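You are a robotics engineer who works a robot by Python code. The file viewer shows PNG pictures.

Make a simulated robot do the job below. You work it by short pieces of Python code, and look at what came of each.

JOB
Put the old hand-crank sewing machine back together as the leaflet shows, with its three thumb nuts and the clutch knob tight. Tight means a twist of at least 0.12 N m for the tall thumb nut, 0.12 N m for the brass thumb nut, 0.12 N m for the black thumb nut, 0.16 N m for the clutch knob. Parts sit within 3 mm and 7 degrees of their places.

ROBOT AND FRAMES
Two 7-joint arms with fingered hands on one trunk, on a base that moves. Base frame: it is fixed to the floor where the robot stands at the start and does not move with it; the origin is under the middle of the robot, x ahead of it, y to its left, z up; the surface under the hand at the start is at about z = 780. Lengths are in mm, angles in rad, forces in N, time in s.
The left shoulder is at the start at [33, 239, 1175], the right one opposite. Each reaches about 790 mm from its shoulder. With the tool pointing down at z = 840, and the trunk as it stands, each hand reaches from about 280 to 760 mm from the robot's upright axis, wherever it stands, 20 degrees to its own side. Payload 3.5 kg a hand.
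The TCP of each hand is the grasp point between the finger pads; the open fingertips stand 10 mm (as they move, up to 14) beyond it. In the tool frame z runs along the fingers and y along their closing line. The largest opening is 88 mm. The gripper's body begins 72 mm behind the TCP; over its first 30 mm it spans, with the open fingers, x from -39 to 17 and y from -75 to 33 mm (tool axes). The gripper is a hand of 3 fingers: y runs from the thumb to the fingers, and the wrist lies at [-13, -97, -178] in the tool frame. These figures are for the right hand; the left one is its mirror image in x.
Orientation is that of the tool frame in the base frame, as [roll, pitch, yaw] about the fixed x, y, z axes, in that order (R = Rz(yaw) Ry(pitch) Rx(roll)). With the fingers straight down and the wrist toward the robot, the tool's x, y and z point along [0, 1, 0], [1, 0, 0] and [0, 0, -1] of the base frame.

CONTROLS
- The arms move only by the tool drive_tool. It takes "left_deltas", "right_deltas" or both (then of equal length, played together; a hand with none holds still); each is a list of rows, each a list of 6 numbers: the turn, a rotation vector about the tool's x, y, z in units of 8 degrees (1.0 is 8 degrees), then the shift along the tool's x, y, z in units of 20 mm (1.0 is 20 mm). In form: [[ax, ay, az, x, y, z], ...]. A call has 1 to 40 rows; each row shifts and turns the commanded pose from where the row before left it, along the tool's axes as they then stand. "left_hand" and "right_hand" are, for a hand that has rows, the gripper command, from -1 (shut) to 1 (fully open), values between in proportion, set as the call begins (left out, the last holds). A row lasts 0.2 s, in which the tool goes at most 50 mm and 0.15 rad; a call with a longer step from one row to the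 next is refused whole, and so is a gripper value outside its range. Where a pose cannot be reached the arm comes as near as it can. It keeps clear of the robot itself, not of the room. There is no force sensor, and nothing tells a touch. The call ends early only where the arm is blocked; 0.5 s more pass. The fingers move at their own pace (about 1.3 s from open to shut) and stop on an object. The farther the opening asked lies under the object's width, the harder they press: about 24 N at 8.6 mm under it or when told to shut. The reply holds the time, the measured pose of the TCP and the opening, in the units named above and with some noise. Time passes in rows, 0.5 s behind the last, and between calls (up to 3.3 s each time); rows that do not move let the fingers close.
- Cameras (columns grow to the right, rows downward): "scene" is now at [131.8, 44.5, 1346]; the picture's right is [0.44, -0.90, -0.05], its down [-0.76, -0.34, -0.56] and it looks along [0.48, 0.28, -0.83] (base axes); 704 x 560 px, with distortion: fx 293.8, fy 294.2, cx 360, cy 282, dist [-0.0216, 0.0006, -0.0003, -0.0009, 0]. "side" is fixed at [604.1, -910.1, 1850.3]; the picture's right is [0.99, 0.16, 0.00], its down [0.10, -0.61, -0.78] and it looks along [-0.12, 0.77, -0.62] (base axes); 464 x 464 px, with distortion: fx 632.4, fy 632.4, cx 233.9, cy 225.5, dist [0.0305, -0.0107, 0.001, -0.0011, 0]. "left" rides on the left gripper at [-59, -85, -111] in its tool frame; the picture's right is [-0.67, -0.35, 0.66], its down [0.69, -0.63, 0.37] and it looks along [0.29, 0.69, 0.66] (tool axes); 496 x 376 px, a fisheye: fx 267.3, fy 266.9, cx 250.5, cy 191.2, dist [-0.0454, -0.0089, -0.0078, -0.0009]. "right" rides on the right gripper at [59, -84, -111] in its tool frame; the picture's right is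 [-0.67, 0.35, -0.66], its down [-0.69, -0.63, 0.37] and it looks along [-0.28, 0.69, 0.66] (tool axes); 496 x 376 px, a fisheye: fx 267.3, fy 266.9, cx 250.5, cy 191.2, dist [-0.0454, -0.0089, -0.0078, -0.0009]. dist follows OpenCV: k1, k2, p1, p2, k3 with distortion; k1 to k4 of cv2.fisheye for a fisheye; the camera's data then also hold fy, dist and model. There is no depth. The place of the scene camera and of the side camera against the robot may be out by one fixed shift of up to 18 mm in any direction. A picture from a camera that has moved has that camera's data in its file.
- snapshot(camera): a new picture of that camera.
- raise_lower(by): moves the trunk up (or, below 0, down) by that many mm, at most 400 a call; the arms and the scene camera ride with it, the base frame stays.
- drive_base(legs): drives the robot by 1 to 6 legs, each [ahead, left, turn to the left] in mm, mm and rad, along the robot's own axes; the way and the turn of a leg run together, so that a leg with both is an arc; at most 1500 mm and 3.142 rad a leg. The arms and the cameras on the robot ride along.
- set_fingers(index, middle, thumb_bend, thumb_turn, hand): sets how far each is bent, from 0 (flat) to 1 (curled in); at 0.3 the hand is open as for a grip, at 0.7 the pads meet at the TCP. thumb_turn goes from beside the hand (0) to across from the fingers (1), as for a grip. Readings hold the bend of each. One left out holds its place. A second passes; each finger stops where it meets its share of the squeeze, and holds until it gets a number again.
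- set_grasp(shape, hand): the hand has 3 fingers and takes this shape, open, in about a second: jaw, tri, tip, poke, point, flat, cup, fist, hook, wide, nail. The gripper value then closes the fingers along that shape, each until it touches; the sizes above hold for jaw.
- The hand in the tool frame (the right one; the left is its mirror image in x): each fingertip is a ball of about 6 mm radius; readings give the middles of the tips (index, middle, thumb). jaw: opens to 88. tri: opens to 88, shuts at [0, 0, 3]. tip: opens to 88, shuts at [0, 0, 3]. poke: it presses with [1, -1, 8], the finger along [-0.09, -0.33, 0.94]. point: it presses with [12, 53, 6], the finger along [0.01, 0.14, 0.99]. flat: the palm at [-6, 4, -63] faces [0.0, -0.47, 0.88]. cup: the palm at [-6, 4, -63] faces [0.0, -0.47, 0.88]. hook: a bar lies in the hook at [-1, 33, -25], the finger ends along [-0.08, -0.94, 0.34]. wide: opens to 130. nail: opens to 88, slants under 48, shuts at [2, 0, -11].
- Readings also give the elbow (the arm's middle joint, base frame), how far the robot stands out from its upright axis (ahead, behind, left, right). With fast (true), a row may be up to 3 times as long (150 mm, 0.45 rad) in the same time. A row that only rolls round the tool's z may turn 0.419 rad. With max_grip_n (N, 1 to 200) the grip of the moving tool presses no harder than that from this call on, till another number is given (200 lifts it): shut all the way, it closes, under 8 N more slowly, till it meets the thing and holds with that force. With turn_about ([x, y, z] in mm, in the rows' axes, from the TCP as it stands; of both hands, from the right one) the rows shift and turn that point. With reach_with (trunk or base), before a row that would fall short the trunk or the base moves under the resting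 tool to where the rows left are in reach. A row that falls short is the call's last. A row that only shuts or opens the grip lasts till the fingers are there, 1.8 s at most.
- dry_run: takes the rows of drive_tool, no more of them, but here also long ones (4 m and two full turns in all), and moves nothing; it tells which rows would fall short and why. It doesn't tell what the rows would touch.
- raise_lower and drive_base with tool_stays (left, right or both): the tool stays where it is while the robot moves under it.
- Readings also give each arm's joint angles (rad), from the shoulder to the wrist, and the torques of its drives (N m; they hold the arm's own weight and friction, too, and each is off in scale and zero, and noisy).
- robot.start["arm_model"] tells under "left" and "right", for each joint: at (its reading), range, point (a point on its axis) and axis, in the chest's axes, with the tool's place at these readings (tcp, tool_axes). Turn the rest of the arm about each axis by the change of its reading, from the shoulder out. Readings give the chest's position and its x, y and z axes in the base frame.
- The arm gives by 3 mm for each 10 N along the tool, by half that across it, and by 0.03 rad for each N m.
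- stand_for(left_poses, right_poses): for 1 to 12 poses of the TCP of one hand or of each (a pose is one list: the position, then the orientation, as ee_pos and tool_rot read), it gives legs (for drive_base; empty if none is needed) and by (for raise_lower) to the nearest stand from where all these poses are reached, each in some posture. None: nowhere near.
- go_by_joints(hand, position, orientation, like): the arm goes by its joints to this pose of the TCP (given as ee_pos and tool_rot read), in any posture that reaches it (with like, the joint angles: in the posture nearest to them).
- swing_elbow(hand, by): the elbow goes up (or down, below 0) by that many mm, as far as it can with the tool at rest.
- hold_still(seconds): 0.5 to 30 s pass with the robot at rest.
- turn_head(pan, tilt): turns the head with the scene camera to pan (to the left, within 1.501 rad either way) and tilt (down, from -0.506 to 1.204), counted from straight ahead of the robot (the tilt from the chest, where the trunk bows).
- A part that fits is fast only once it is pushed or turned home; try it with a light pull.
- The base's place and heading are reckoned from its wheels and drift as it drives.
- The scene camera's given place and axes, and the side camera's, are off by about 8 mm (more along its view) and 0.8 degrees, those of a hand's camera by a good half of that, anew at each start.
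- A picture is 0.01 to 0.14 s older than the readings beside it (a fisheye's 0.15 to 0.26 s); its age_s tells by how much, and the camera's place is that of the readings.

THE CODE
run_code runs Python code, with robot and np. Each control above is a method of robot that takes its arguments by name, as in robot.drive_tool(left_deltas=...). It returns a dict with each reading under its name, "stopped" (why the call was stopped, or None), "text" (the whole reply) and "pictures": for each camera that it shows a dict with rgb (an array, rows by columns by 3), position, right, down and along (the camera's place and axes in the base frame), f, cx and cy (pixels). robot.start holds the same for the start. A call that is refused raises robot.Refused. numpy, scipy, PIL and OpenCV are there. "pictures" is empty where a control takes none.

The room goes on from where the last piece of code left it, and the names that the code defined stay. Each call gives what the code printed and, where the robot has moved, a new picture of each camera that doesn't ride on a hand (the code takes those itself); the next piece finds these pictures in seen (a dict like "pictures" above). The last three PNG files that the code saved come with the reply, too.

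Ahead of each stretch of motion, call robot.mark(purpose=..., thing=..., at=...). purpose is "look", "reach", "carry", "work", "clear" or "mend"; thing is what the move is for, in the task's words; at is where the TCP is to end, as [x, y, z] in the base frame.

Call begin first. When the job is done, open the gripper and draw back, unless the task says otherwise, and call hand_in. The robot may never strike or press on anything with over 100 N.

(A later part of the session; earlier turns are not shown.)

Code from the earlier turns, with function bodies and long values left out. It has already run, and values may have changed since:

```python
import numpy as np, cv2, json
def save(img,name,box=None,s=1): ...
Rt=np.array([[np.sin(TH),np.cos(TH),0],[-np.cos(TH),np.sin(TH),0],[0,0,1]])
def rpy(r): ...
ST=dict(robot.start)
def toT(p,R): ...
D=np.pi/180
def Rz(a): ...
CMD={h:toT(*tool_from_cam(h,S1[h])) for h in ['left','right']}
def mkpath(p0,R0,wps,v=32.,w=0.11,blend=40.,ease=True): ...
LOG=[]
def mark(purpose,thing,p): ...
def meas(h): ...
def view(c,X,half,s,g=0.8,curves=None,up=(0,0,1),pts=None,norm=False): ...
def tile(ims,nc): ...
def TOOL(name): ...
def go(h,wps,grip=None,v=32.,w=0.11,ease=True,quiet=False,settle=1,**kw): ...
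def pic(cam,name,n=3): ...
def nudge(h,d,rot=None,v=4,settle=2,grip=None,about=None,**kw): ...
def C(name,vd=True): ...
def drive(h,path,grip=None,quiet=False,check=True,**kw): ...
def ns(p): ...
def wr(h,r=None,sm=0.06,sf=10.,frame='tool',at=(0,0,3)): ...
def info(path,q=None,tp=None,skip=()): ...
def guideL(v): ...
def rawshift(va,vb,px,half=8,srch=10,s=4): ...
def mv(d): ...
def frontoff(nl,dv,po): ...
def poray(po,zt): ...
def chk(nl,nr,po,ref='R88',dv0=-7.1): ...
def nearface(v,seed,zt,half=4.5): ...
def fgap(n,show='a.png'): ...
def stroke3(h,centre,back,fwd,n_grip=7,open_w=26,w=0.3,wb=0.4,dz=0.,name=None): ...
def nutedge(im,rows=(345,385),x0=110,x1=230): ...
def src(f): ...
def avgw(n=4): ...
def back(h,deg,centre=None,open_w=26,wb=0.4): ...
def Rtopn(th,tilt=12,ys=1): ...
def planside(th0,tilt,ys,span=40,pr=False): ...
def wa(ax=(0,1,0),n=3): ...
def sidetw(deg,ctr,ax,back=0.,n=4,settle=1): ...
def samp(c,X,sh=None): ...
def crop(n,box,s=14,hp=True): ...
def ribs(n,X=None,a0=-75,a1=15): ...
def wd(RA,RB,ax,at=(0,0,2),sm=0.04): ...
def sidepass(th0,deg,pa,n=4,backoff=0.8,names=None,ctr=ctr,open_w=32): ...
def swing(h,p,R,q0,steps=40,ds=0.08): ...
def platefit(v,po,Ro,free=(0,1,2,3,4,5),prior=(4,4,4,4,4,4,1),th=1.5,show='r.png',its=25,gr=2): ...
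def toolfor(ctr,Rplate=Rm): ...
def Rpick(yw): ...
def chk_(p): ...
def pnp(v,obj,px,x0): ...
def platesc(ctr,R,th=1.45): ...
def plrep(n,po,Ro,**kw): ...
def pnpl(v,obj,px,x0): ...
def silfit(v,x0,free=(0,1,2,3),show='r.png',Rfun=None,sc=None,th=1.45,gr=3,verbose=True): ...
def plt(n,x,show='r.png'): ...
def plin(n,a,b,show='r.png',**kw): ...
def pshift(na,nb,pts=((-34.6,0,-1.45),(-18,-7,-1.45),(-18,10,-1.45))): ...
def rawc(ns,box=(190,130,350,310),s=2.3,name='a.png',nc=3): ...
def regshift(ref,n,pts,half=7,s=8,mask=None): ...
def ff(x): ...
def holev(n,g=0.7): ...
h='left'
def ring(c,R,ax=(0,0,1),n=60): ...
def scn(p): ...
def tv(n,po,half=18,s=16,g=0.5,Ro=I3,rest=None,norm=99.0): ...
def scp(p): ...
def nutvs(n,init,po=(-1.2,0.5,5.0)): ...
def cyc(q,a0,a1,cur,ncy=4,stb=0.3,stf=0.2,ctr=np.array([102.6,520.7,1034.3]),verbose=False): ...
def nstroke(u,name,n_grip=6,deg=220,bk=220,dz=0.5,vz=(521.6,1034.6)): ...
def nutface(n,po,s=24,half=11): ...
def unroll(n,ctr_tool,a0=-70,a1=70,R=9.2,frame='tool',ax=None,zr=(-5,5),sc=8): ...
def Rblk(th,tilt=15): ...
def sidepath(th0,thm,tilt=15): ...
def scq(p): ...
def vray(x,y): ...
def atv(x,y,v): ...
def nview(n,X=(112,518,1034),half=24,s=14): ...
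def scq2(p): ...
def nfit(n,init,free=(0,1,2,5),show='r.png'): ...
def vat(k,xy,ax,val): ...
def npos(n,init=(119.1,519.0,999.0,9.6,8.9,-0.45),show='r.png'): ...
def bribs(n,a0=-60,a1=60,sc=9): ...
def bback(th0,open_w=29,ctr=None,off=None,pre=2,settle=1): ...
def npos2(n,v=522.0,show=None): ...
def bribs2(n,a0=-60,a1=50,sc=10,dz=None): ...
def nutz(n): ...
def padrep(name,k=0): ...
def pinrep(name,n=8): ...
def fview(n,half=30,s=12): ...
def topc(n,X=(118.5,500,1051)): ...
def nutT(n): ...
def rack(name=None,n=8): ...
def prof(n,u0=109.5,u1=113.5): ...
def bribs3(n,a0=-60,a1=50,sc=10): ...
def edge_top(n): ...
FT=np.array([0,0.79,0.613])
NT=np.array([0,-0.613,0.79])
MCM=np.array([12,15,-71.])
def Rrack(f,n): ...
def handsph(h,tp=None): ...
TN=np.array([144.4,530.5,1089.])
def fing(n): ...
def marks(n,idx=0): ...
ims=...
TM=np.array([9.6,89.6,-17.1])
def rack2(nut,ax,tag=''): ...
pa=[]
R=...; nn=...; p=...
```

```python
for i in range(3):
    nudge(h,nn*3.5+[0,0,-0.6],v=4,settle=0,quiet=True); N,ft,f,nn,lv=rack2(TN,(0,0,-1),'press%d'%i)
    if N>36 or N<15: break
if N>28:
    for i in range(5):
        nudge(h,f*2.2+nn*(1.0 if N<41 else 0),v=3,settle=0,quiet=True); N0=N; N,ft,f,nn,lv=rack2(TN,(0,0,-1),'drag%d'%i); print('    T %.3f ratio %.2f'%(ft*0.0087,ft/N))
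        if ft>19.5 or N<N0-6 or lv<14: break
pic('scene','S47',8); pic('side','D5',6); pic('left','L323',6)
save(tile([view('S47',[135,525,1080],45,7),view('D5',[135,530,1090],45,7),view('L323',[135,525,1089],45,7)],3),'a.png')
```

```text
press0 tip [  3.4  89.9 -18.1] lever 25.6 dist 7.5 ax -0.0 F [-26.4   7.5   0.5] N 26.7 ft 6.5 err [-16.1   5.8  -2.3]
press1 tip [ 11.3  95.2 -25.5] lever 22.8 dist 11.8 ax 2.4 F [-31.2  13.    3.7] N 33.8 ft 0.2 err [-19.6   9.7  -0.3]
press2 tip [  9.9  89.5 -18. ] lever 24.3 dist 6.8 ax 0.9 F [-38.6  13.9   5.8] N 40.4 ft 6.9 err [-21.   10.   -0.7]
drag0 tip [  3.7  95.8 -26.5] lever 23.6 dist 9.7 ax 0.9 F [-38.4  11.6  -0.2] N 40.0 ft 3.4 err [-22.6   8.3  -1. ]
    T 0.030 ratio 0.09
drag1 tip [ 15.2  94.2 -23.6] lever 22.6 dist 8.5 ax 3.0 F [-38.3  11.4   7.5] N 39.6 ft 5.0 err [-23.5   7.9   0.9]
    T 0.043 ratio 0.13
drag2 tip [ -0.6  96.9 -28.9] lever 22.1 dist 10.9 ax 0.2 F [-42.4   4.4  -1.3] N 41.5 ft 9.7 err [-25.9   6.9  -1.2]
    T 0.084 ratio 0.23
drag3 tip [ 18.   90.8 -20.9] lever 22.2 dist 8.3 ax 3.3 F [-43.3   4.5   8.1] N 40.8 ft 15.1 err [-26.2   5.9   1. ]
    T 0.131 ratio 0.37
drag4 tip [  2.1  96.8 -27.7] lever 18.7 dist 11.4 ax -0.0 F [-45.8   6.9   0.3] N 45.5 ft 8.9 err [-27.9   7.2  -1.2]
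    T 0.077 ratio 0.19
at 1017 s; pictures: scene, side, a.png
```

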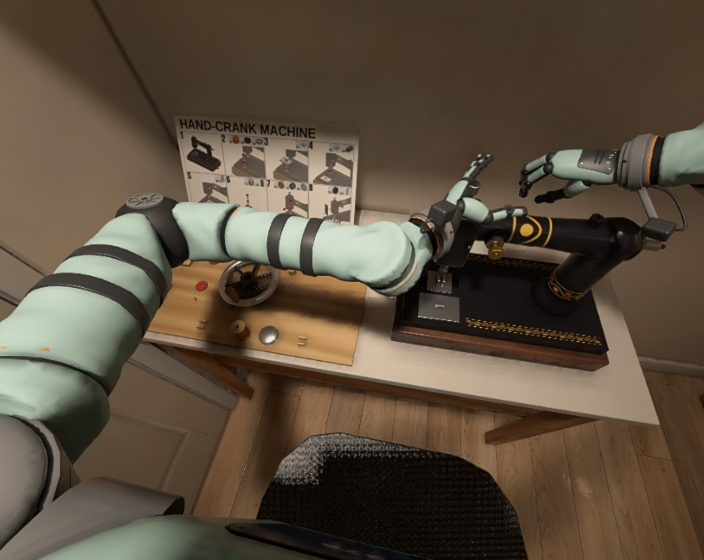

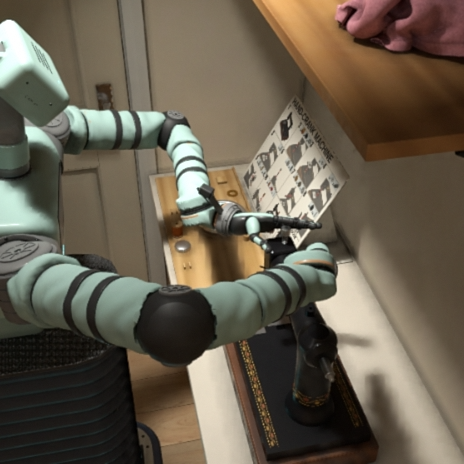

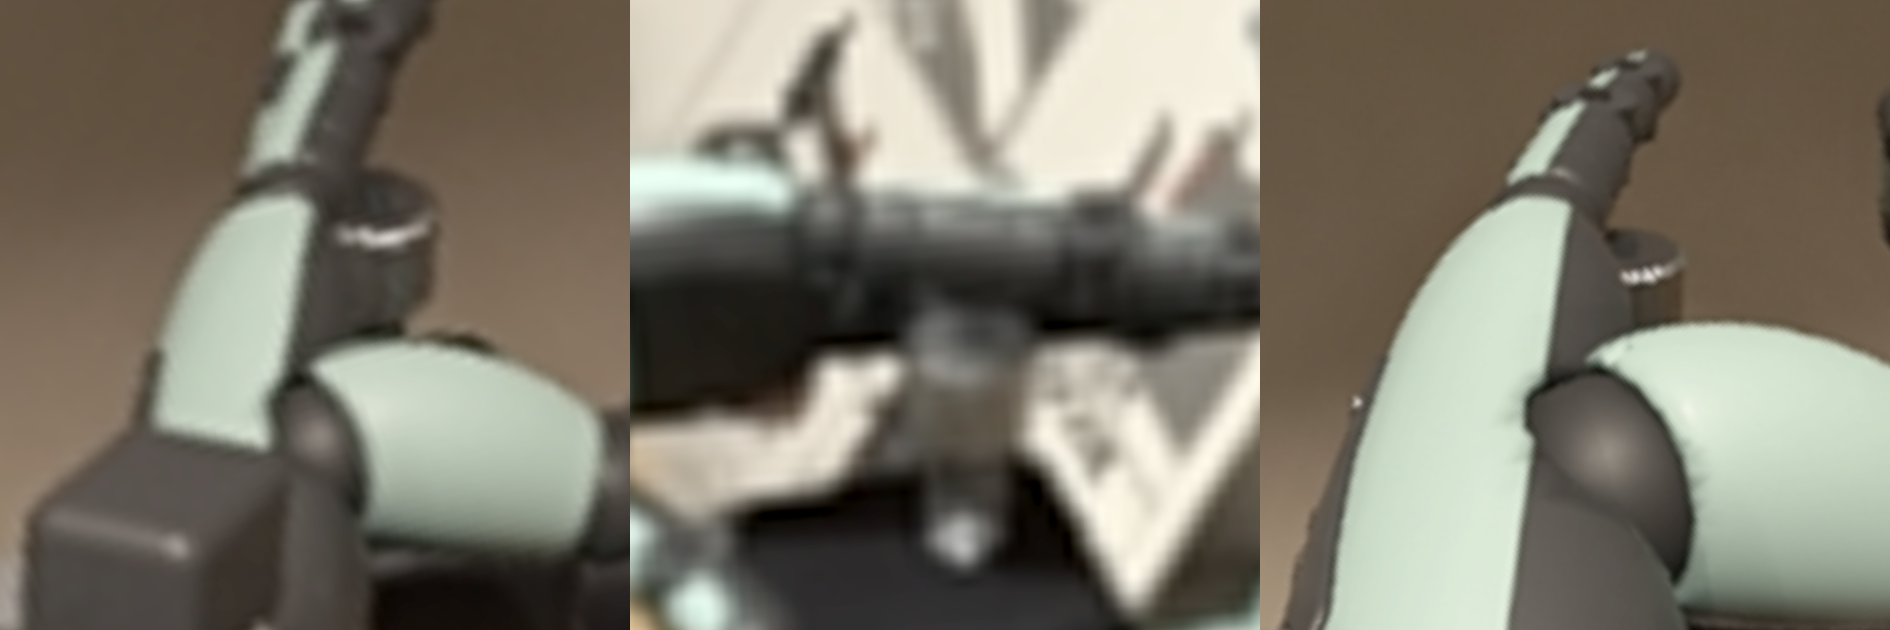

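```python
H=[]
fm=np.array([0.39,0.92,0]); nm_=np.array([0.92,-0.39,0])
for i in range(4):
    nudge(h,fm*2.2+nm_*0.3,v=3,settle=0,quiet=True); N0=N; N,ft,f,nn,lv=rack2(TN,(0,0,-1),'drag%d'%(5+i)); H.append((N,ft,lv)); print('    T %.3f ratio %.2f'%(ft*0.0087,ft/N),f.round(2))
    if (len(H)>1 and (H[-1][1]+H[-2][1])/2>19) or N<N0-9 or lv<11: break
pic('scene','S48',8); pic('side','D6',6); pic('left','L324',6)
save(tile([view('S48',[135,525,1080],45,7),view('D6',[135,530,1090],45,7),view('L324',[135,525,1089],45,7)],3),'a.png')
```

```text
STOPPED: stopped in row 1 (left hand): the arm was blocked; the commanded pose is now the measured one
left t 1017.6 pos [ 194.893  506.95  1098.3  ] err [0. 0. 0.] rot err deg [0. 0. 0.] w 89.6 q [1.281, 0.702, -1.3, 2.047, 2.588, 0.984, -0.253] elb [-245.  358. 1115.] chest z 1180.4
Traceback (most recent call last):
  File "code528", line 4, in <module>
    nudge(h,fm*2.2+nm_*0.3,v=3,settle=0,quiet=True); N0=N; N,ft,f,nn,lv=rack2(TN,(0,0,-1),'drag%d'%(5+i)); H.append((N,ft,lv)); print('    T %.3f ratio %.2f'%(ft*0.0087,ft/N),f.round(2))
    ~~~~~^^^^^^^^^^^^^^^^^^^^^^^^^^^^^^^^^^^^^^^^^^
  File "code46", line 7, in nudge
    return go(h,[(p+d,R)],v=v,w=0.05,ease=False,settle=settle,grip=grip,**kw)
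  File "code33", line 4, in go
    return drive(h,path,grip,quiet,**kw)
  File "code87", line 16, in drive
    CMD[h]=meas(h); rep(h); raise RuntimeError('stopped: %s %s'%(r['stopped'],odd))
                            ^^^^^^^^^^^^^^^^^^^^^^^^^^^^^^^^^^^^^^^^^^^^^^^^^^^^^^^
RuntimeError: stopped: stopped in row 1 (left hand): the arm was blocked; the commanded pose is now the measured one []
at 1018 s; pictures: scene, side
```

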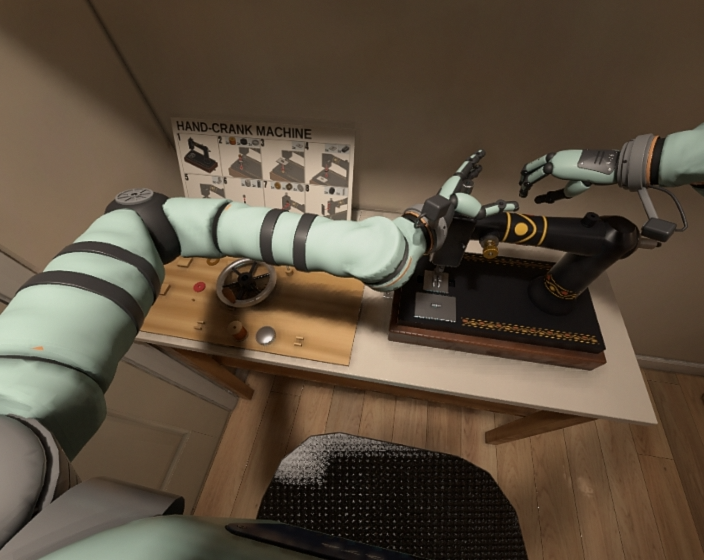

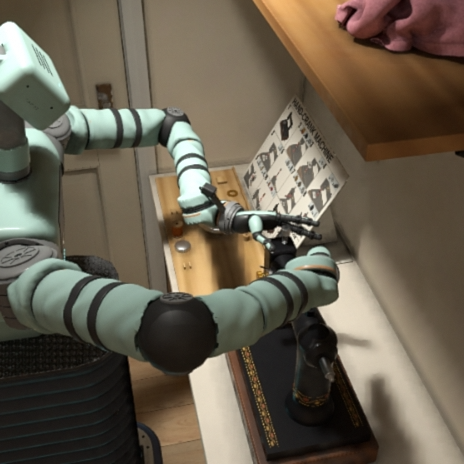

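```python
mark('work','tall thumb nut',CMD[h][0])
p,R=CMD[h]; f0=R@FT; f0[2]=0; f0/=np.linalg.norm(f0); n0=np.array([f0[1],-f0[0],0]); print(f0,ST['left_fingertips'])
Rn_=Rrack(f0,n0); M_=TM-80*FT
pst=TN-n0*17-f0*58+[0,0,0.5]-Rn_@M_; print(p,pst)
path=mkpath(p,R,[(p-n0*11,Rn_,6),(pst-n0*3,Rn_,12),(pst,Rn_,4)],ease=False)
info(path,tp=ST['left_fingertips'],skip=('topstud',))
drive(h,path+[path[-1]],quiet=True); N,ft,f,nn,lv=rack2(TN,(0,0,-1))
pic('scene','S48',8); pic('side','D6',6); pic('left','L324',6)
save(tile([view('S48',[135,525,1080],45,7),view('D6',[135,530,1090],45,7),view('L324',[135,525,1089],45,7)],3),'a.png')
```

```text
[0.466 0.885 0.   ] [[-9.9, 80.3, -20.1], [19.8, 86.6, -13.6], [0.3, -20.6, 1.2]]
[ 194.893  506.95  1098.3  ] [ 172.052  472.63  1099.1  ]
7 ok True [ 1.2   0.77 -1.29  2.2   2.5   1.05 -0.26] mg 0.30 (row 0, q5) min|q6| 0.93 elb [-273.  342. 1101.]
clear: [('head', (15.4, 'palm', 0)), ('pinhi', (36.7, 'palm', 1)), ('arm', (36.8, 'middle', 6)), ('tenboss', (51.6, 'thumb', 0))] | IK fail [] q end [ 1.197  0.77  -1.291  2.197  2.499  1.054 -0.263] mg 0.30
 tip [ 20.7  89.6 -16.6] lever 53.9 dist 11.4 ax 0.3 F [-4.4 11.9  0.3] N 9.6 ft -8.3 err [5.7 0.8 0.7]
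at 1019 s; pictures: scene, side, a.png
```

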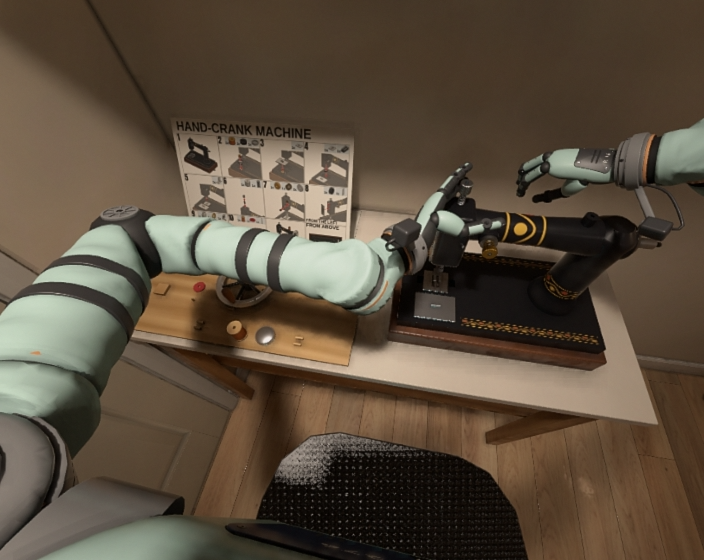

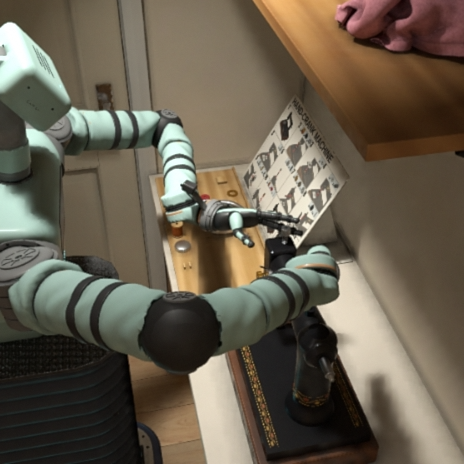

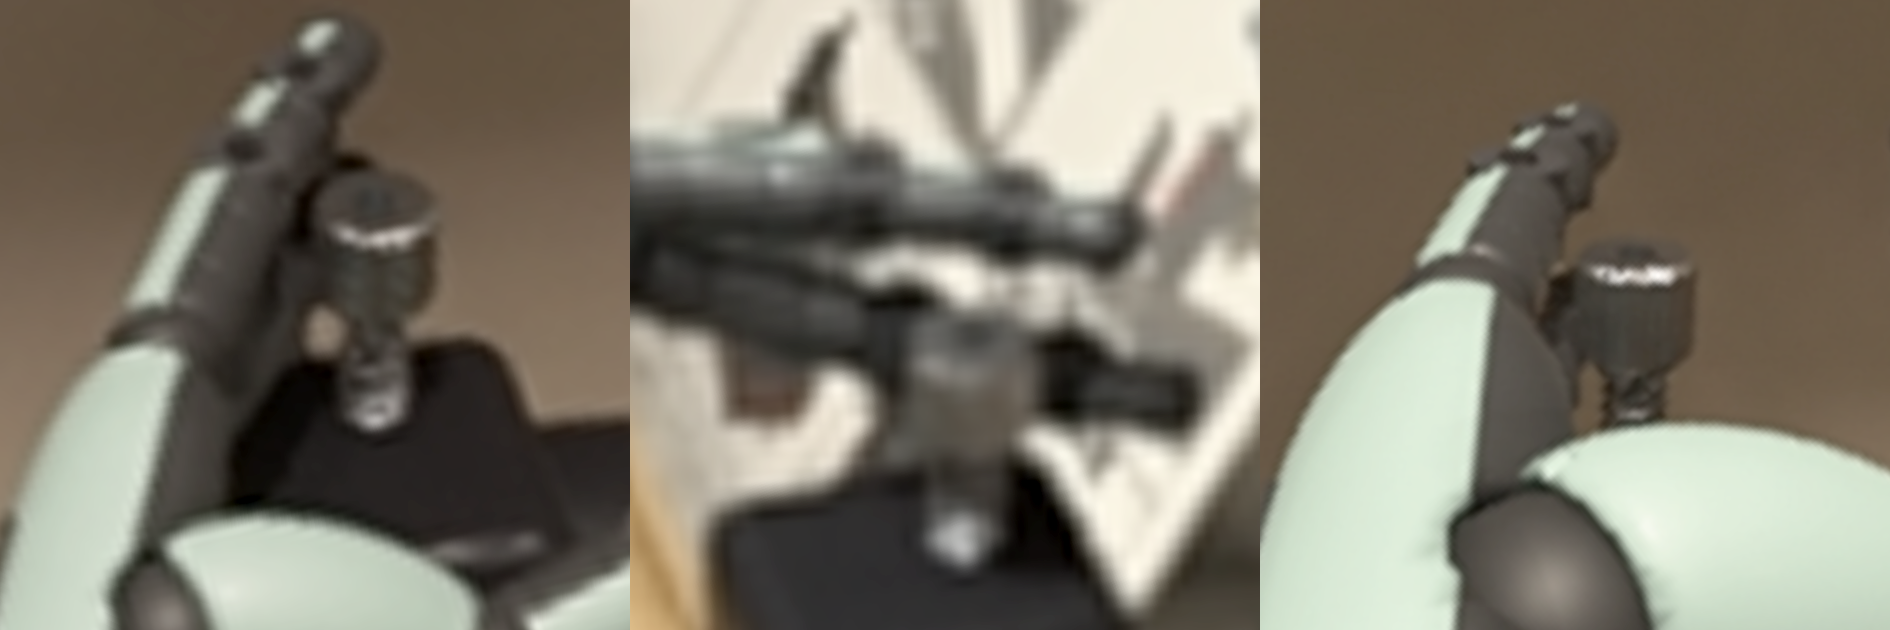

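```python
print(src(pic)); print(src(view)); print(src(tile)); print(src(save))
pic('left','L325'); pic('right','R131'); pic('scene','S49')
N,ft,f,nn,lv=rack2(TN,(0,0,-1))
print(f,nn,TN,FT,NT,TM,MCM)
ims=[view(C('L325'),TN,45,6),view(C('R131'),TN,45,6),view(C('S49'),TN,90,3)] if callable(C) else None
save(tile(ims,3),'a.png')
```

```text
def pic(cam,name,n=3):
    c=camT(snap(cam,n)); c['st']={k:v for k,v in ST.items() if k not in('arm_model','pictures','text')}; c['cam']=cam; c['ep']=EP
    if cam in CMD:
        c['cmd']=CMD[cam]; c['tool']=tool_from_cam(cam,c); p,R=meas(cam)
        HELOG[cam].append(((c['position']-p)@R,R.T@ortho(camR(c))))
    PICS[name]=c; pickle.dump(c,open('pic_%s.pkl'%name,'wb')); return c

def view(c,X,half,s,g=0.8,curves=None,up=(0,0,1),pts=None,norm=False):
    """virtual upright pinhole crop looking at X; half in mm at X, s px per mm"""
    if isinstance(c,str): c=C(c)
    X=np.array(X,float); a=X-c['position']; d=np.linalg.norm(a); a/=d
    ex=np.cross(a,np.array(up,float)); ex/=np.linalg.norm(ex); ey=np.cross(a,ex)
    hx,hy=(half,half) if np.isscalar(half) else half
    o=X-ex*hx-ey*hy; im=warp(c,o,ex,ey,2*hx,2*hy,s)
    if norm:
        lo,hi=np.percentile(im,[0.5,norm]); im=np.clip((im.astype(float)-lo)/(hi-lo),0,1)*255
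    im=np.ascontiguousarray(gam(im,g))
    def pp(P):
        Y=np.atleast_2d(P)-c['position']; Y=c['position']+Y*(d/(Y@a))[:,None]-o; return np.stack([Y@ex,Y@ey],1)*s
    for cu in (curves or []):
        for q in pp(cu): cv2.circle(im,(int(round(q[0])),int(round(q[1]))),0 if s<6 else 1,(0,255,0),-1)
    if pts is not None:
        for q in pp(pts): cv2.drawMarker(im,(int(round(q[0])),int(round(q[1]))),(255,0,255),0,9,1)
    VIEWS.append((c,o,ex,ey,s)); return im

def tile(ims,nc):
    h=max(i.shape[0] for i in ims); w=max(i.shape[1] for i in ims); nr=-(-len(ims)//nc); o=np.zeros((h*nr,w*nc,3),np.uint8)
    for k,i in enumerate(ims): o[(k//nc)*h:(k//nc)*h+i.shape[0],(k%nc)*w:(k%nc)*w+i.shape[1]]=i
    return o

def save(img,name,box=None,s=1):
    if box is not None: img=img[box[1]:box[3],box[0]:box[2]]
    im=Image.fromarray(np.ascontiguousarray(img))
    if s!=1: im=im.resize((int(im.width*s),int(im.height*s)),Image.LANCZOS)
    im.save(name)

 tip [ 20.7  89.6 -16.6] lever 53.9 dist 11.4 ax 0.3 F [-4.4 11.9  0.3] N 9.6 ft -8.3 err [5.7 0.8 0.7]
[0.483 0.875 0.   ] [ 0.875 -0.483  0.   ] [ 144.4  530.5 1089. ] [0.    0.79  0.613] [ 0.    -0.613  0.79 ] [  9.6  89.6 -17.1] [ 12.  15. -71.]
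at 1019 s; pictures: a.png
```

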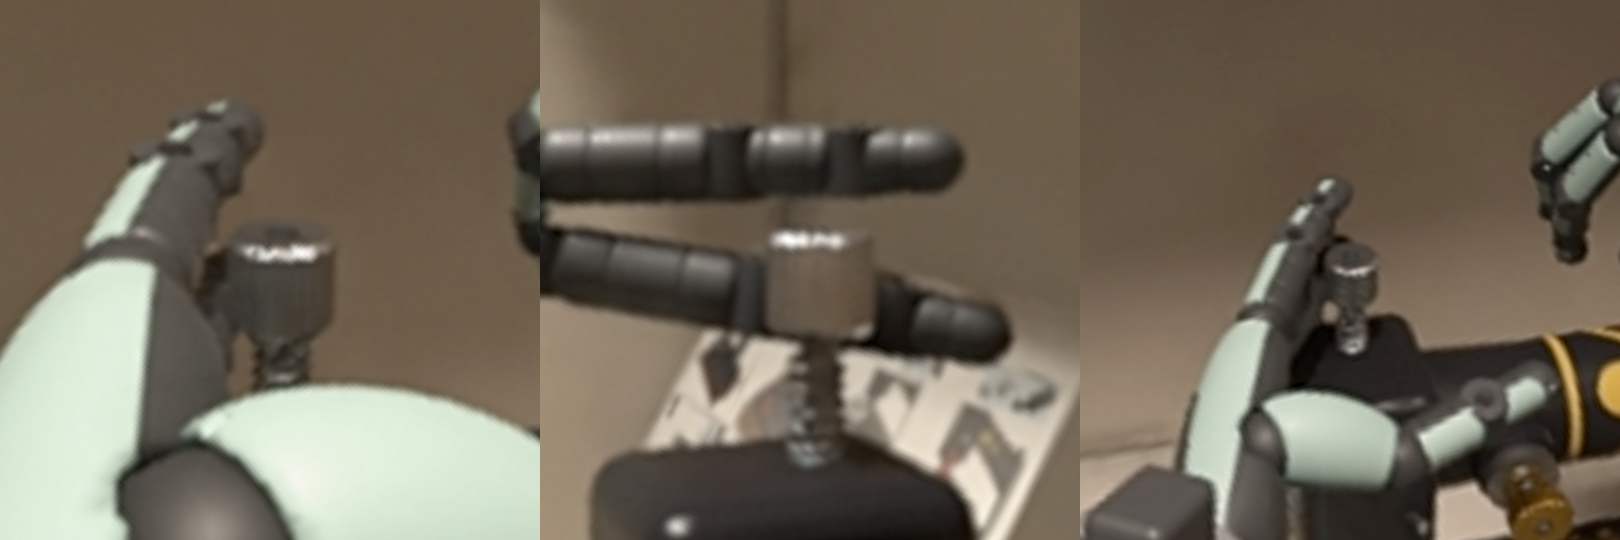

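```python
for hh,cmd,r in LOG[-32:]:
    if hh!='left': continue
    st=dict(ST); st.update(r)
    F=wr('left',r=st,sm=0.05,sf=60,at=(12,45,-45),frame='table')[0]
    print(round(r['clock'],1),cmd[0].round(1),(Rt.T@np.array(r['left_ee_pos'])).round(1),'mid',r['left_fingertips'][1],'bend',r['left_bend'],'F',F)
```

```text
987.4 [104.2 492.4 944.5] [105.3 492.  949.5] mid [7.9, -2.4, -38.7] bend [0.0, 0.93, 0.6, 1.0] F [-0.1 -1.2 16.3]
988.2 [104.4 493.2 939.6] [106.3 491.1 945.3] mid [7.9, -2.4, -38.7] bend [0.0, 0.93, 0.6, 1.0] F [ 1.1 -1.2 15.1]
989.0 [104.6 494.  934.7] [106.7 492.2 939. ] mid [7.9, -2.4, -38.7] bend [0.0, 0.93, 0.6, 1.0] F [ 1.3 -2.  15.7]
989.8 [104.8 494.8 929.8] [106.5 491.9 935.7] mid [7.9, -2.4, -38.7] bend [0.0, 0.93, 0.6, 1.0] F [-0.3 -7.7 14.1]
990.7 [105.3 501.  932.3] [107.6 495.1 937. ] mid [7.9, -2.4, -38.7] bend [0.0, 0.93, 0.6, 1.0] F [  0.8 -13.2  12.1]
991.5 [105.3 504.1 929.5] [105.8 497.8 935.6] mid [7.9, -2.4, -38.7] bend [0.0, 0.93, 0.6, 1.0] F [  1.3 -14.6  12.8]
992.3 [105.3 508.3 926.4] [107.3 500.6 934.3] mid [7.9, -2.4, -38.7] bend [0.0, 0.93, 0.6, 1.0] F [  0.4 -19.7  14. ]
993.2 [105.3 512.6 923.4] [105.9 503.2 932.8] mid [7.9, -2.4, -38.7] bend [0.0, 0.93, 0.6, 1.0] F [  1.9 -19.8  18.9]
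993.9 [105.5 514.4 918.4] [108.2 504.1 931.4] mid [7.9, -2.4, -38.7] bend [0.0, 0.93, 0.6, 1.0] F [  2.  -24.   25.4]
994.8 [105.6 516.5 913.6] [106.9 504.6 929.9] mid [7.9, -2.4, -38.7] bend [0.0, 0.93, 0.6, 1.0] F [  2.5 -26.1  31.6]
995.7 [105.8 519.2 909.3] [108.8 505.4 926.6] mid [7.9, -2.4, -38.7] bend [0.0, 0.93, 0.6, 1.0] F [  2.2 -30.1  38.3]
996.4 [105.8 518.4 907.2] [108.7 504.6 924.5] mid [7.9, -2.4, -38.7] bend [0.0, 0.93, 0.6, 1.0] F [  2.8 -30.4  38.4]
997.1 [105.8 517.7 905. ] [107.2 504.1 911. ] mid [7.9, -2.4, -38.7] bend [0.0, 0.93, 0.6, 1.0] F [ -1.3 -36.2   3. ]
999.2 [ 86.8 481.7 967. ] [ 85.6 482.4 965. ] mid [7.9, -2.4, -38.7] bend [0.0, 0.93, 0.6, 1.0] F [ 0.1 -0.1  0.2]
1004.8 [ 179.2  534.2 1101. ] [ 181.1  533.8 1099.5] mid [9.6, 89.6, -17.1] bend [0.0, 0.01, 0.61, 1.0] F [0.1 0.8 0.2]
1006.1 [ 194.2  524.7 1101.5] [ 194.9  526.2 1101. ] mid [9.6, 89.6, -17.1] bend [0.0, 0.01, 0.61, 1.0] F [-1.2 -1.8  0.1]
1006.5 [ 198.2  524.7 1101.5] [ 197.5  526.9 1101.3] mid [9.6, 89.6, -17.1] bend [0.0, 0.01, 0.61, 1.0] F [0.2 0.2 0.4]
1007.2 [ 202.2  524.7 1101.5] [ 201.1  526.7 1100.7] mid [9.6, 89.6, -17.1] bend [0.0, 0.0, 0.61, 1.0] F [-1.9 -0.4  0.5]
1007.9 [ 206.2  524.7 1101.5] [ 199.3  526.4 1101.5] mid [8.4, 90.1, -15.0] bend [0.0, 0.0, 0.61, 1.0] F [-10.2   2.4   0.1]
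1008.6 [ 210.2  524.6 1101.5] [ 203.7  526.  1100.3] mid [9.2, 97.3, -27.7] bend [0.0, 0.0, 0.62, 1.0] F [-8.8  0.6  1.2]
1009.9 [ 211.   508.1 1101.5] [ 199.3  509.7 1101.1] mid [9.3, 92.7, -22.0] bend [0.0, 0.0, 0.61, 1.0] F [-18.3   3.1   1.2]
1011.2 [ 207.3  490.2 1101.5] [ 193.8  495.7 1100.8] mid [12.9, 94.1, -21.5] bend [0.0, 0.0, 0.61, 1.0] F [-25.2   7.3   3.4]
1012.1 [ 210.4  488.7 1100.9] [ 194.3  494.5 1098.6] mid [3.4, 89.9, -18.1] bend [0.0, 0.0, 0.61, 1.0] F [-26.1   7.5   1. ]
1012.8 [ 213.5  487.  1100.3] [ 193.8  496.7 1100. ] mid [11.3, 95.2, -25.5] bend [0.0, 0.0, 0.61, 1.0] F [-30.5  13.    3.8]
1013.5 [ 216.7  485.6 1099.7] [ 195.7  495.6 1099. ] mid [9.9, 89.5, -18.0] bend [0.0, 0.0, 0.61, 1.0] F [-37.8  13.8   6.1]
1014.2 [ 218.6  487.  1099.7] [ 196.   495.3 1098.7] mid [3.7, 95.8, -26.5] bend [0.0, 0.0, 0.61, 1.0] F [-37.8  11.5   0.4]
1014.9 [ 220.4  488.7 1099.7] [ 196.9  496.6 1100.6] mid [15.2, 94.2, -23.6] bend [0.0, 0.0, 0.61, 1.0] F [-37.4  11.4   7.4]
1015.6 [ 222.2  490.3 1099.7] [ 196.3  497.2 1098.5] mid [-0.6, 96.9, -28.9] bend [0.0, 0.0, 0.62, 1.0] F [-41.8   4.3  -0.4]
1016.3 [ 222.9  492.4 1099.7] [ 196.7  498.3 1100.7] mid [18.0, 90.8, -20.9] bend [0.0, 0.0, 0.62, 1.0] F [-42.1   4.5   7.9]
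1017.0 [ 224.8  493.9 1099.7] [ 196.9  501.1 1098.5] mid [2.1, 96.8, -27.7] bend [0.0, 0.0, 0.61, 1.0] F [-44.1   6.8   1. ]
1017.6 [ 225.9  495.8 1099.7] [ 194.9  507.  1098.3] mid [19.8, 86.6, -13.6] bend [0.0, 0.01, 0.61, 1.0] F [-19.2  10.4   4.1]
1019.4 [ 172.1  472.6 1099.1] [ 177.8  473.4 1099.8] mid [20.7, 89.6, -16.6] bend [0.0, 0.0, 0.61, 1.0] F [-5.8 12.   0.4]
at 1019 s; pictures: none, as the robot has not moved
```

```python
h='left'
f0=np.array([0.466,0.885,0]); n0=np.array([0.885,-0.466,0])
mark('work','tall thumb nut',CMD[h][0]+f0*14+n0*30)
nudge(h,f0*7-n0*1,v=4,settle=3,quiet=True)
N,ft,f,nn,lv=rack2(TN,(0,0,-1))
pic('right','R132'); pic('left','L326')
save(tile([view(C('L326'),TN,45,6),view(C('R132'),TN,45,6)],2),'a.png')
```

```text
tip [ 21.1  89.  -16.3] lever 51.6 dist 11.7 ax 0.1 F [-8.5  2.5  0.6] N 8.7 ft 1.9 err [ 4.5 -3.1  0.6]
at 1021 s; pictures: scene, side, a.png
```

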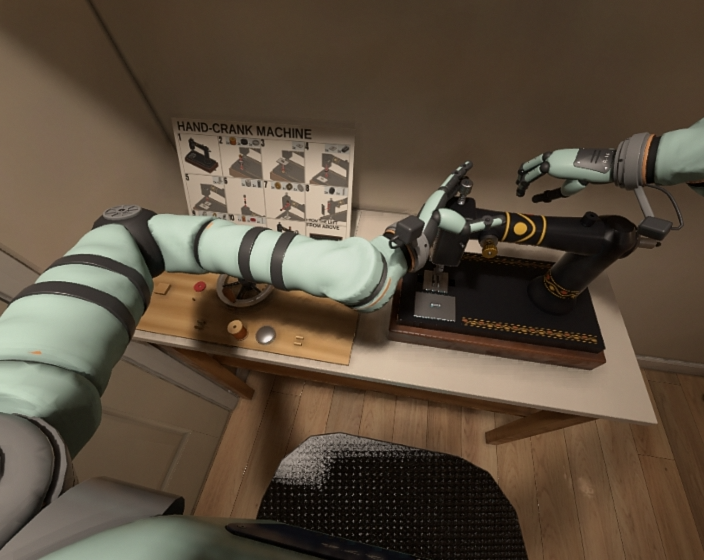

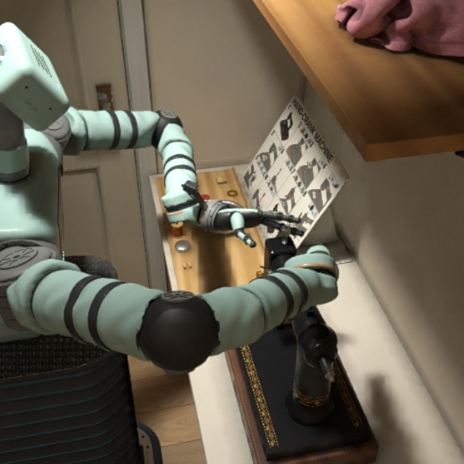

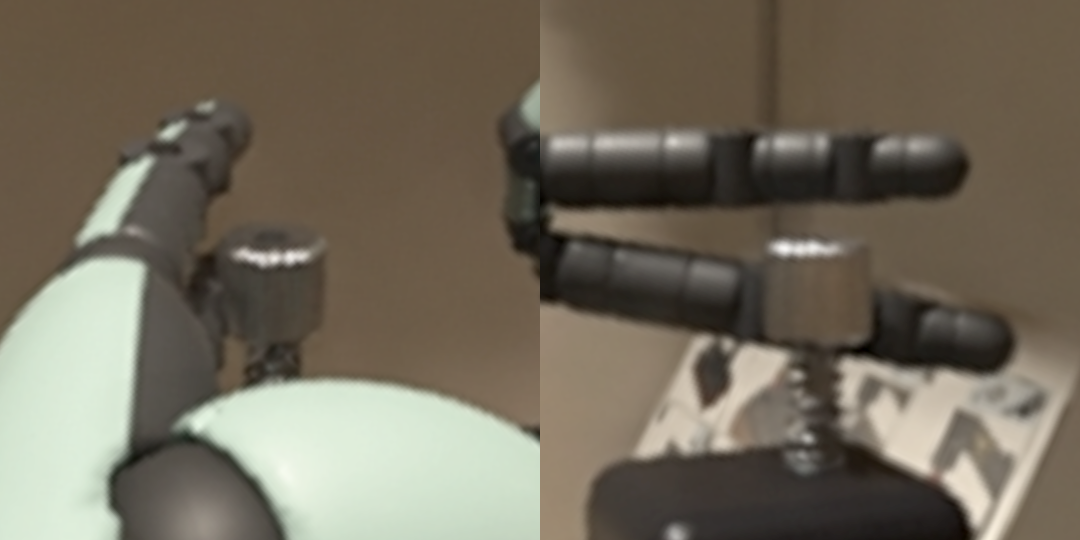

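```python
for k in range(4):
    fw=np.clip((0.3*N-ft)*0.4+1.0,0,3.5)
    nudge(h,nn*5+f*fw,v=7,settle=0,quiet=True)
    N,ft,f,nn,lv=rack2(TN,(0,0,-1),'fw %.1f'%fw)
    if N>36: break
pic('right','R133'); pic('left','L327')
save(tile([view(C('L327'),TN,45,6),view(C('R133'),TN,45,6)],2),'a.png')
```

```text
fw 1.3 tip [ 20.8  89.5 -17.1] lever 50.9 dist 12.1 ax -0.2 F [-12.    3.3   0.3] N 12.1 ft 2.7 err [ 0.1 -1.3  0.3]
fw 1.4 tip [ 21.   91.2 -18.5] lever 52.0 dist 11.4 ax 0.9 F [-15.6   3.    0.9] N 15.4 ft 4.1 err [-3.2 -1.9  1.3]
fw 1.2 tip [ 21.1  93.3 -22.8] lever 49.7 dist 10.2 ax -0.1 F [-19.7   4.8   0.7] N 20.1 ft 2.9 err [-3.3 -0.8 -0. ]
fw 2.2 tip [ 21.1  95.7 -24.8] lever 47.8 dist 11.0 ax -0.1 F [-24.9   4.1   1.2] N 24.9 ft 4.4 err [-6.8  0.3 -0.1]
at 1023 s; pictures: scene, side, a.png
```

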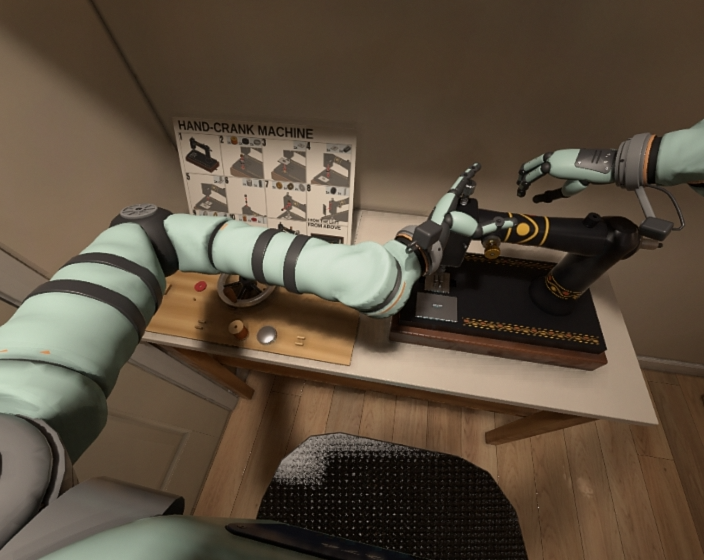

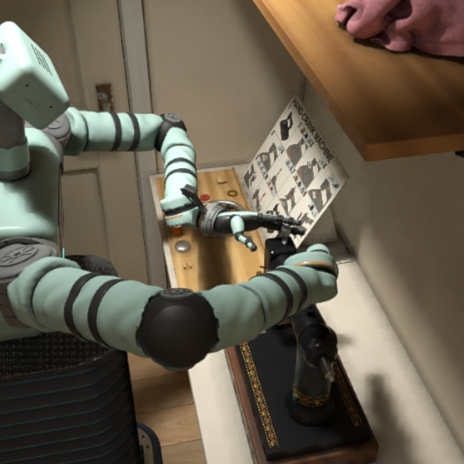

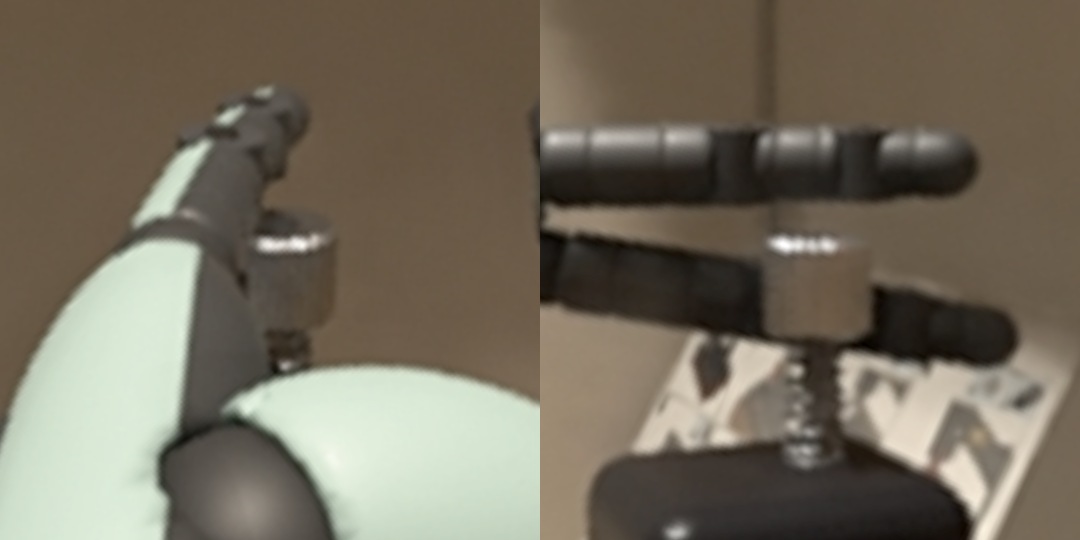

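```python
for k in range(5):
    fw=np.clip((0.3*N-ft)*0.4+1.0,0,3.0); dn=np.clip((37-N)*0.7,0,5)
    nudge(h,nn*dn+f*fw,v=7,settle=0,quiet=True)
    N,ft,f,nn,lv=rack2(TN,(0,0,-1),'dn %.1f fw %.1f'%(dn,fw))
    if N>35 or np.linalg.norm(meas(h)[0]-CMD[h][0])>23: break
pic('right','R134'); pic('left','L328')
save(tile([view(C('L328'),TN,45,6),view(C('R134'),TN,45,6)],2),'a.png')
```

```text
dn 5.0 fw 2.2 tip [ 22.2  96.2 -27.3] lever 47.8 dist 9.8 ax 0.1 F [-30.3   3.6   1.7] N 30.0 ft 5.4 err [-9.3 -0.7  0.1]
dn 4.9 fw 2.4 tip [ 21.9  97.  -30.8] lever 46.6 dist 9.7 ax -1.3 F [-35.    1.4   2.8] N 34.3 ft 7.0 err [-11.6  -0.8  -1.7]
dn 1.9 fw 2.3 tip [ 22.2  97.9 -32.4] lever 44.6 dist 11.4 ax 0.0 F [-37.8  -1.3   2.2] N 36.7 ft 9.0 err [-13.7  -0.3  -0.4]
at 1024 s; pictures: scene, side, a.png
```

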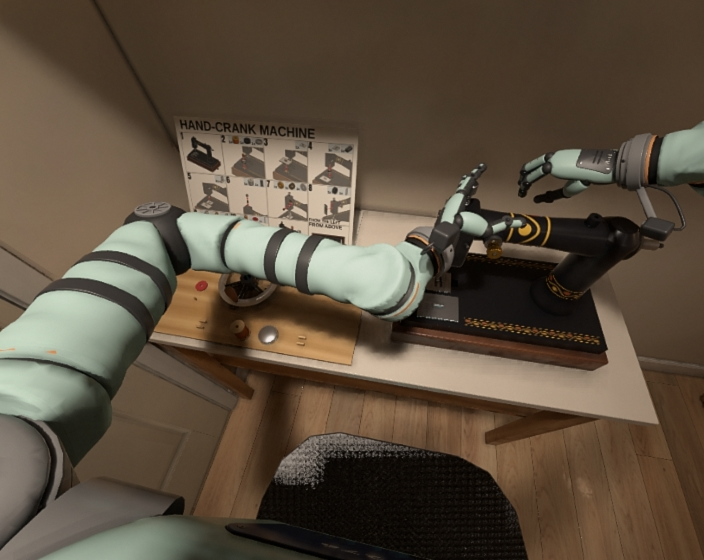

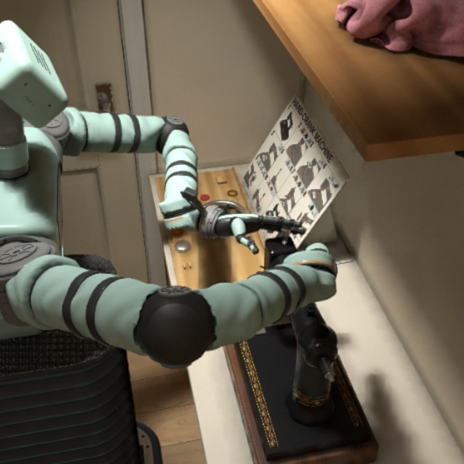

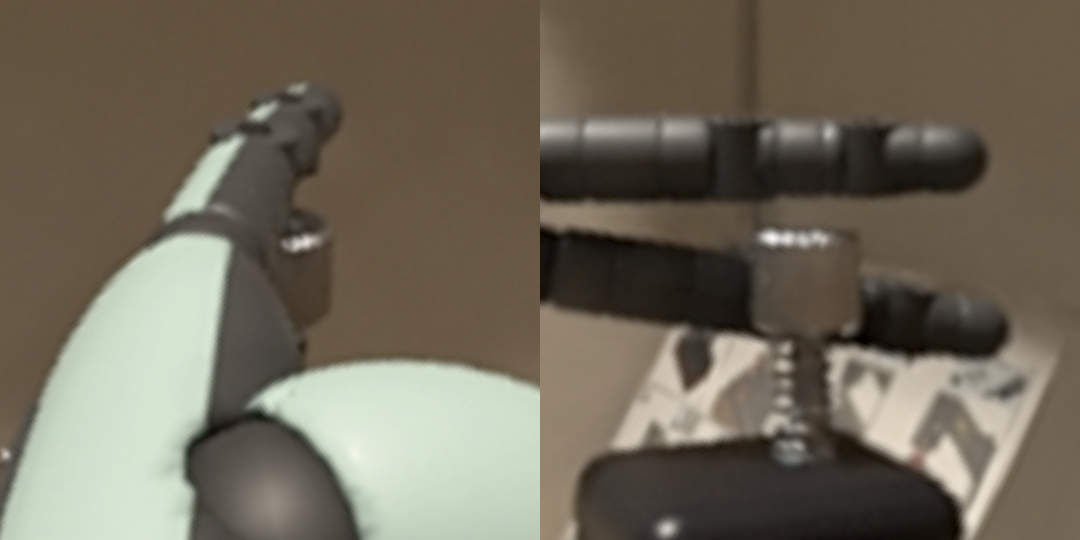

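```python
RK=[]
for k in range(6):
    dn=np.clip((40-N)*0.4,-2,2)
    nudge(h,nn*dn+f*2.2,v=7,settle=0,quiet=True)
    N,ft,f,nn,lv=rack2(TN,(0,0,-1),'dn %.1f'%dn); RK.append((N,ft,lv))
    pic('right','R135_%d'%k)
    if N<25 or np.linalg.norm(meas(h)[0]-CMD[h][0])>24: break
save(tile([view(C('R135_%d'%i),TN,22,10) for i in range(k+1)],3),'a.png')
```

```text
dn 1.3 tip [ 21.8  98.  -32.4] lever 44.0 dist 10.9 ax 0.6 F [-39.9  -5.7   2.7] N 38.0 ft 13.5 err [-14.5  -1.3   0.1]
dn 0.8 tip [ 21.9 100.1 -32.6] lever 43.0 dist 10.7 ax -0.7 F [-44.1  -9.    3.4] N 41.7 ft 16.9 err [-14.5  -2.5  -1.5]
dn -0.7 tip [ 23.   98.9 -33.3] lever 44.8 dist 10.7 ax 0.3 F [-45.6 -10.4   1.9] N 43.0 ft 18.5 err [-14.5  -6.7  -0.8]
dn -1.2 tip [ 24.1  99.2 -34.5] lever 44.4 dist 11.1 ax 0.5 F [-46.4 -12.2   1.9] N 43.6 ft 19.9 err [-13.6  -9.3  -0.8]
STOPPED: stopped in row 1 (left hand): the arm was blocked; the commanded pose is now the measured one
left t 1026.9 pos [ 193.377  484.348 1095.9  ] err [0. 0. 0.] rot err deg [0. 0. 0.] w 90.0 q [1.255, 0.641, -1.311, 2.142, 2.48, 1.297, -0.41] elb [-232.  357. 1097.] chest z 1179.1
Traceback (most recent call last):
  File "code536", line 4, in <module>
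    nudge(h,nn*dn+f*2.2,v=7,settle=0,quiet=True)
    ~~~~~^^^^^^^^^^^^^^^^^^^^^^^^^^^^^^^^^^^^^^^
  File "code46", line 7, in nudge
    return go(h,[(p+d,R)],v=v,w=0.05,ease=False,settle=settle,grip=grip,**kw)
  File "code33", line 4, in go
    return drive(h,path,grip,quiet,**kw)
  File "code87", line 16, in drive
    CMD[h]=meas(h); rep(h); raise RuntimeError('stopped: %s %s'%(r['stopped'],odd))
                            ^^^^^^^^^^^^^^^^^^^^^^^^^^^^^^^^^^^^^^^^^^^^^^^^^^^^^^^
RuntimeError: stopped: stopped in row 1 (left hand): the arm was blocked; the commanded pose is now the measured one []
at 1027 s; pictures: scene, side
```

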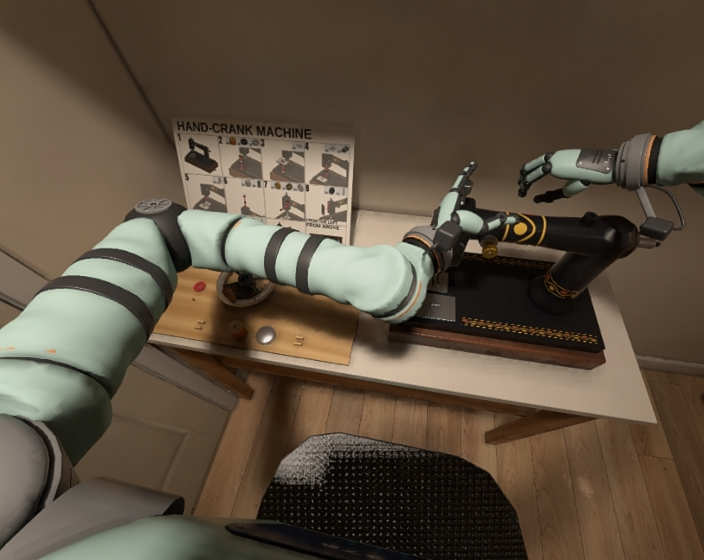

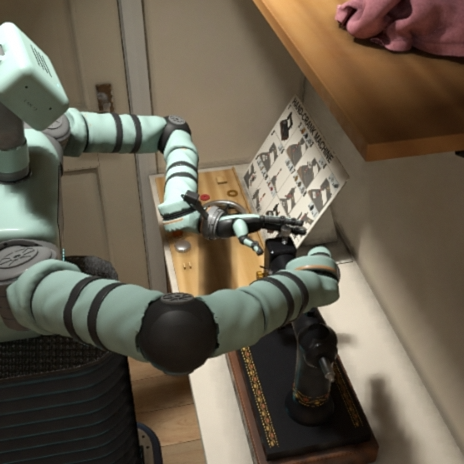

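```python
N,ft,f,nn,lv=rack2(TN,(0,0,-1),'now')
pic('right','R136'); pic('left','L329')
nm=['R131','R132','R133','R134']+['R135_%d'%i for i in range(4)]+['R136']
save(tile([view(C(n),TN,22,10,g=0.6) for n in nm],3),'a.png')
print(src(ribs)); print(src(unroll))
```

```text
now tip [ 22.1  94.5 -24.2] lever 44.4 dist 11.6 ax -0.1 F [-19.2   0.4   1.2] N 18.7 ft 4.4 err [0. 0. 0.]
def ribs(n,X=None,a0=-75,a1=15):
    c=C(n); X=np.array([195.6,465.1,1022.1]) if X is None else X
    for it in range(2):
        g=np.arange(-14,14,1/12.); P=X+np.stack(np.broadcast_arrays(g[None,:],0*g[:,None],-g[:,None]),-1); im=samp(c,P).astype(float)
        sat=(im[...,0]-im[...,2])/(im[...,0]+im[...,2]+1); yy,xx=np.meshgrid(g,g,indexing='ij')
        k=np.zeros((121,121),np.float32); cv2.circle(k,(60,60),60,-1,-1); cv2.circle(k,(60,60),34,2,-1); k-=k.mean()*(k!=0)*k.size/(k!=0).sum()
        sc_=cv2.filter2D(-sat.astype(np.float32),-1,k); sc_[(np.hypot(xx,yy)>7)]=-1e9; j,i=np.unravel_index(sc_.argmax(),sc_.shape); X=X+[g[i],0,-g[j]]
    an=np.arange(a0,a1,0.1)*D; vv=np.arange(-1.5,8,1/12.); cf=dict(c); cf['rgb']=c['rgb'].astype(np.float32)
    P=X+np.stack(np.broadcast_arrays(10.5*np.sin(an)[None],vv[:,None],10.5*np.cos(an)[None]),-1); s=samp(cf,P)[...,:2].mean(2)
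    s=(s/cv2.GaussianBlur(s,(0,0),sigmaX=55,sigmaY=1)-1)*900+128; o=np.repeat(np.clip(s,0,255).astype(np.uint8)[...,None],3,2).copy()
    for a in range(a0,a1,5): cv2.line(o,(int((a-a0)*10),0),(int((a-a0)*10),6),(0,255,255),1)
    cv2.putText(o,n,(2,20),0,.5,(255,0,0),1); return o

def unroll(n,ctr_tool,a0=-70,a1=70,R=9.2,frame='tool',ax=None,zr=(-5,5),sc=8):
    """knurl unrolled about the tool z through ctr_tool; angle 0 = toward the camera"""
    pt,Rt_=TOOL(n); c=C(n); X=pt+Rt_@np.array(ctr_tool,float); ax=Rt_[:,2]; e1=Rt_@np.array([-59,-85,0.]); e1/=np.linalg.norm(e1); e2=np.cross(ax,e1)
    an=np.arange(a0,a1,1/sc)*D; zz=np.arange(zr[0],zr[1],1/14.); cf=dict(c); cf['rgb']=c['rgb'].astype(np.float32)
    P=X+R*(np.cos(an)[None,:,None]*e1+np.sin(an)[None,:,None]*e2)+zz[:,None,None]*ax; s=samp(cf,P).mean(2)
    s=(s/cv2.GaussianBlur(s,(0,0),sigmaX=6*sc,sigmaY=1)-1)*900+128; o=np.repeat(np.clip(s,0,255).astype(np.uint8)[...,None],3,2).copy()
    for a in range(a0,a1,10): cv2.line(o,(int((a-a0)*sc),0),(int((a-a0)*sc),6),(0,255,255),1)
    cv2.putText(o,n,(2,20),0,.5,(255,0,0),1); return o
at 1027 s; pictures: a.png
```

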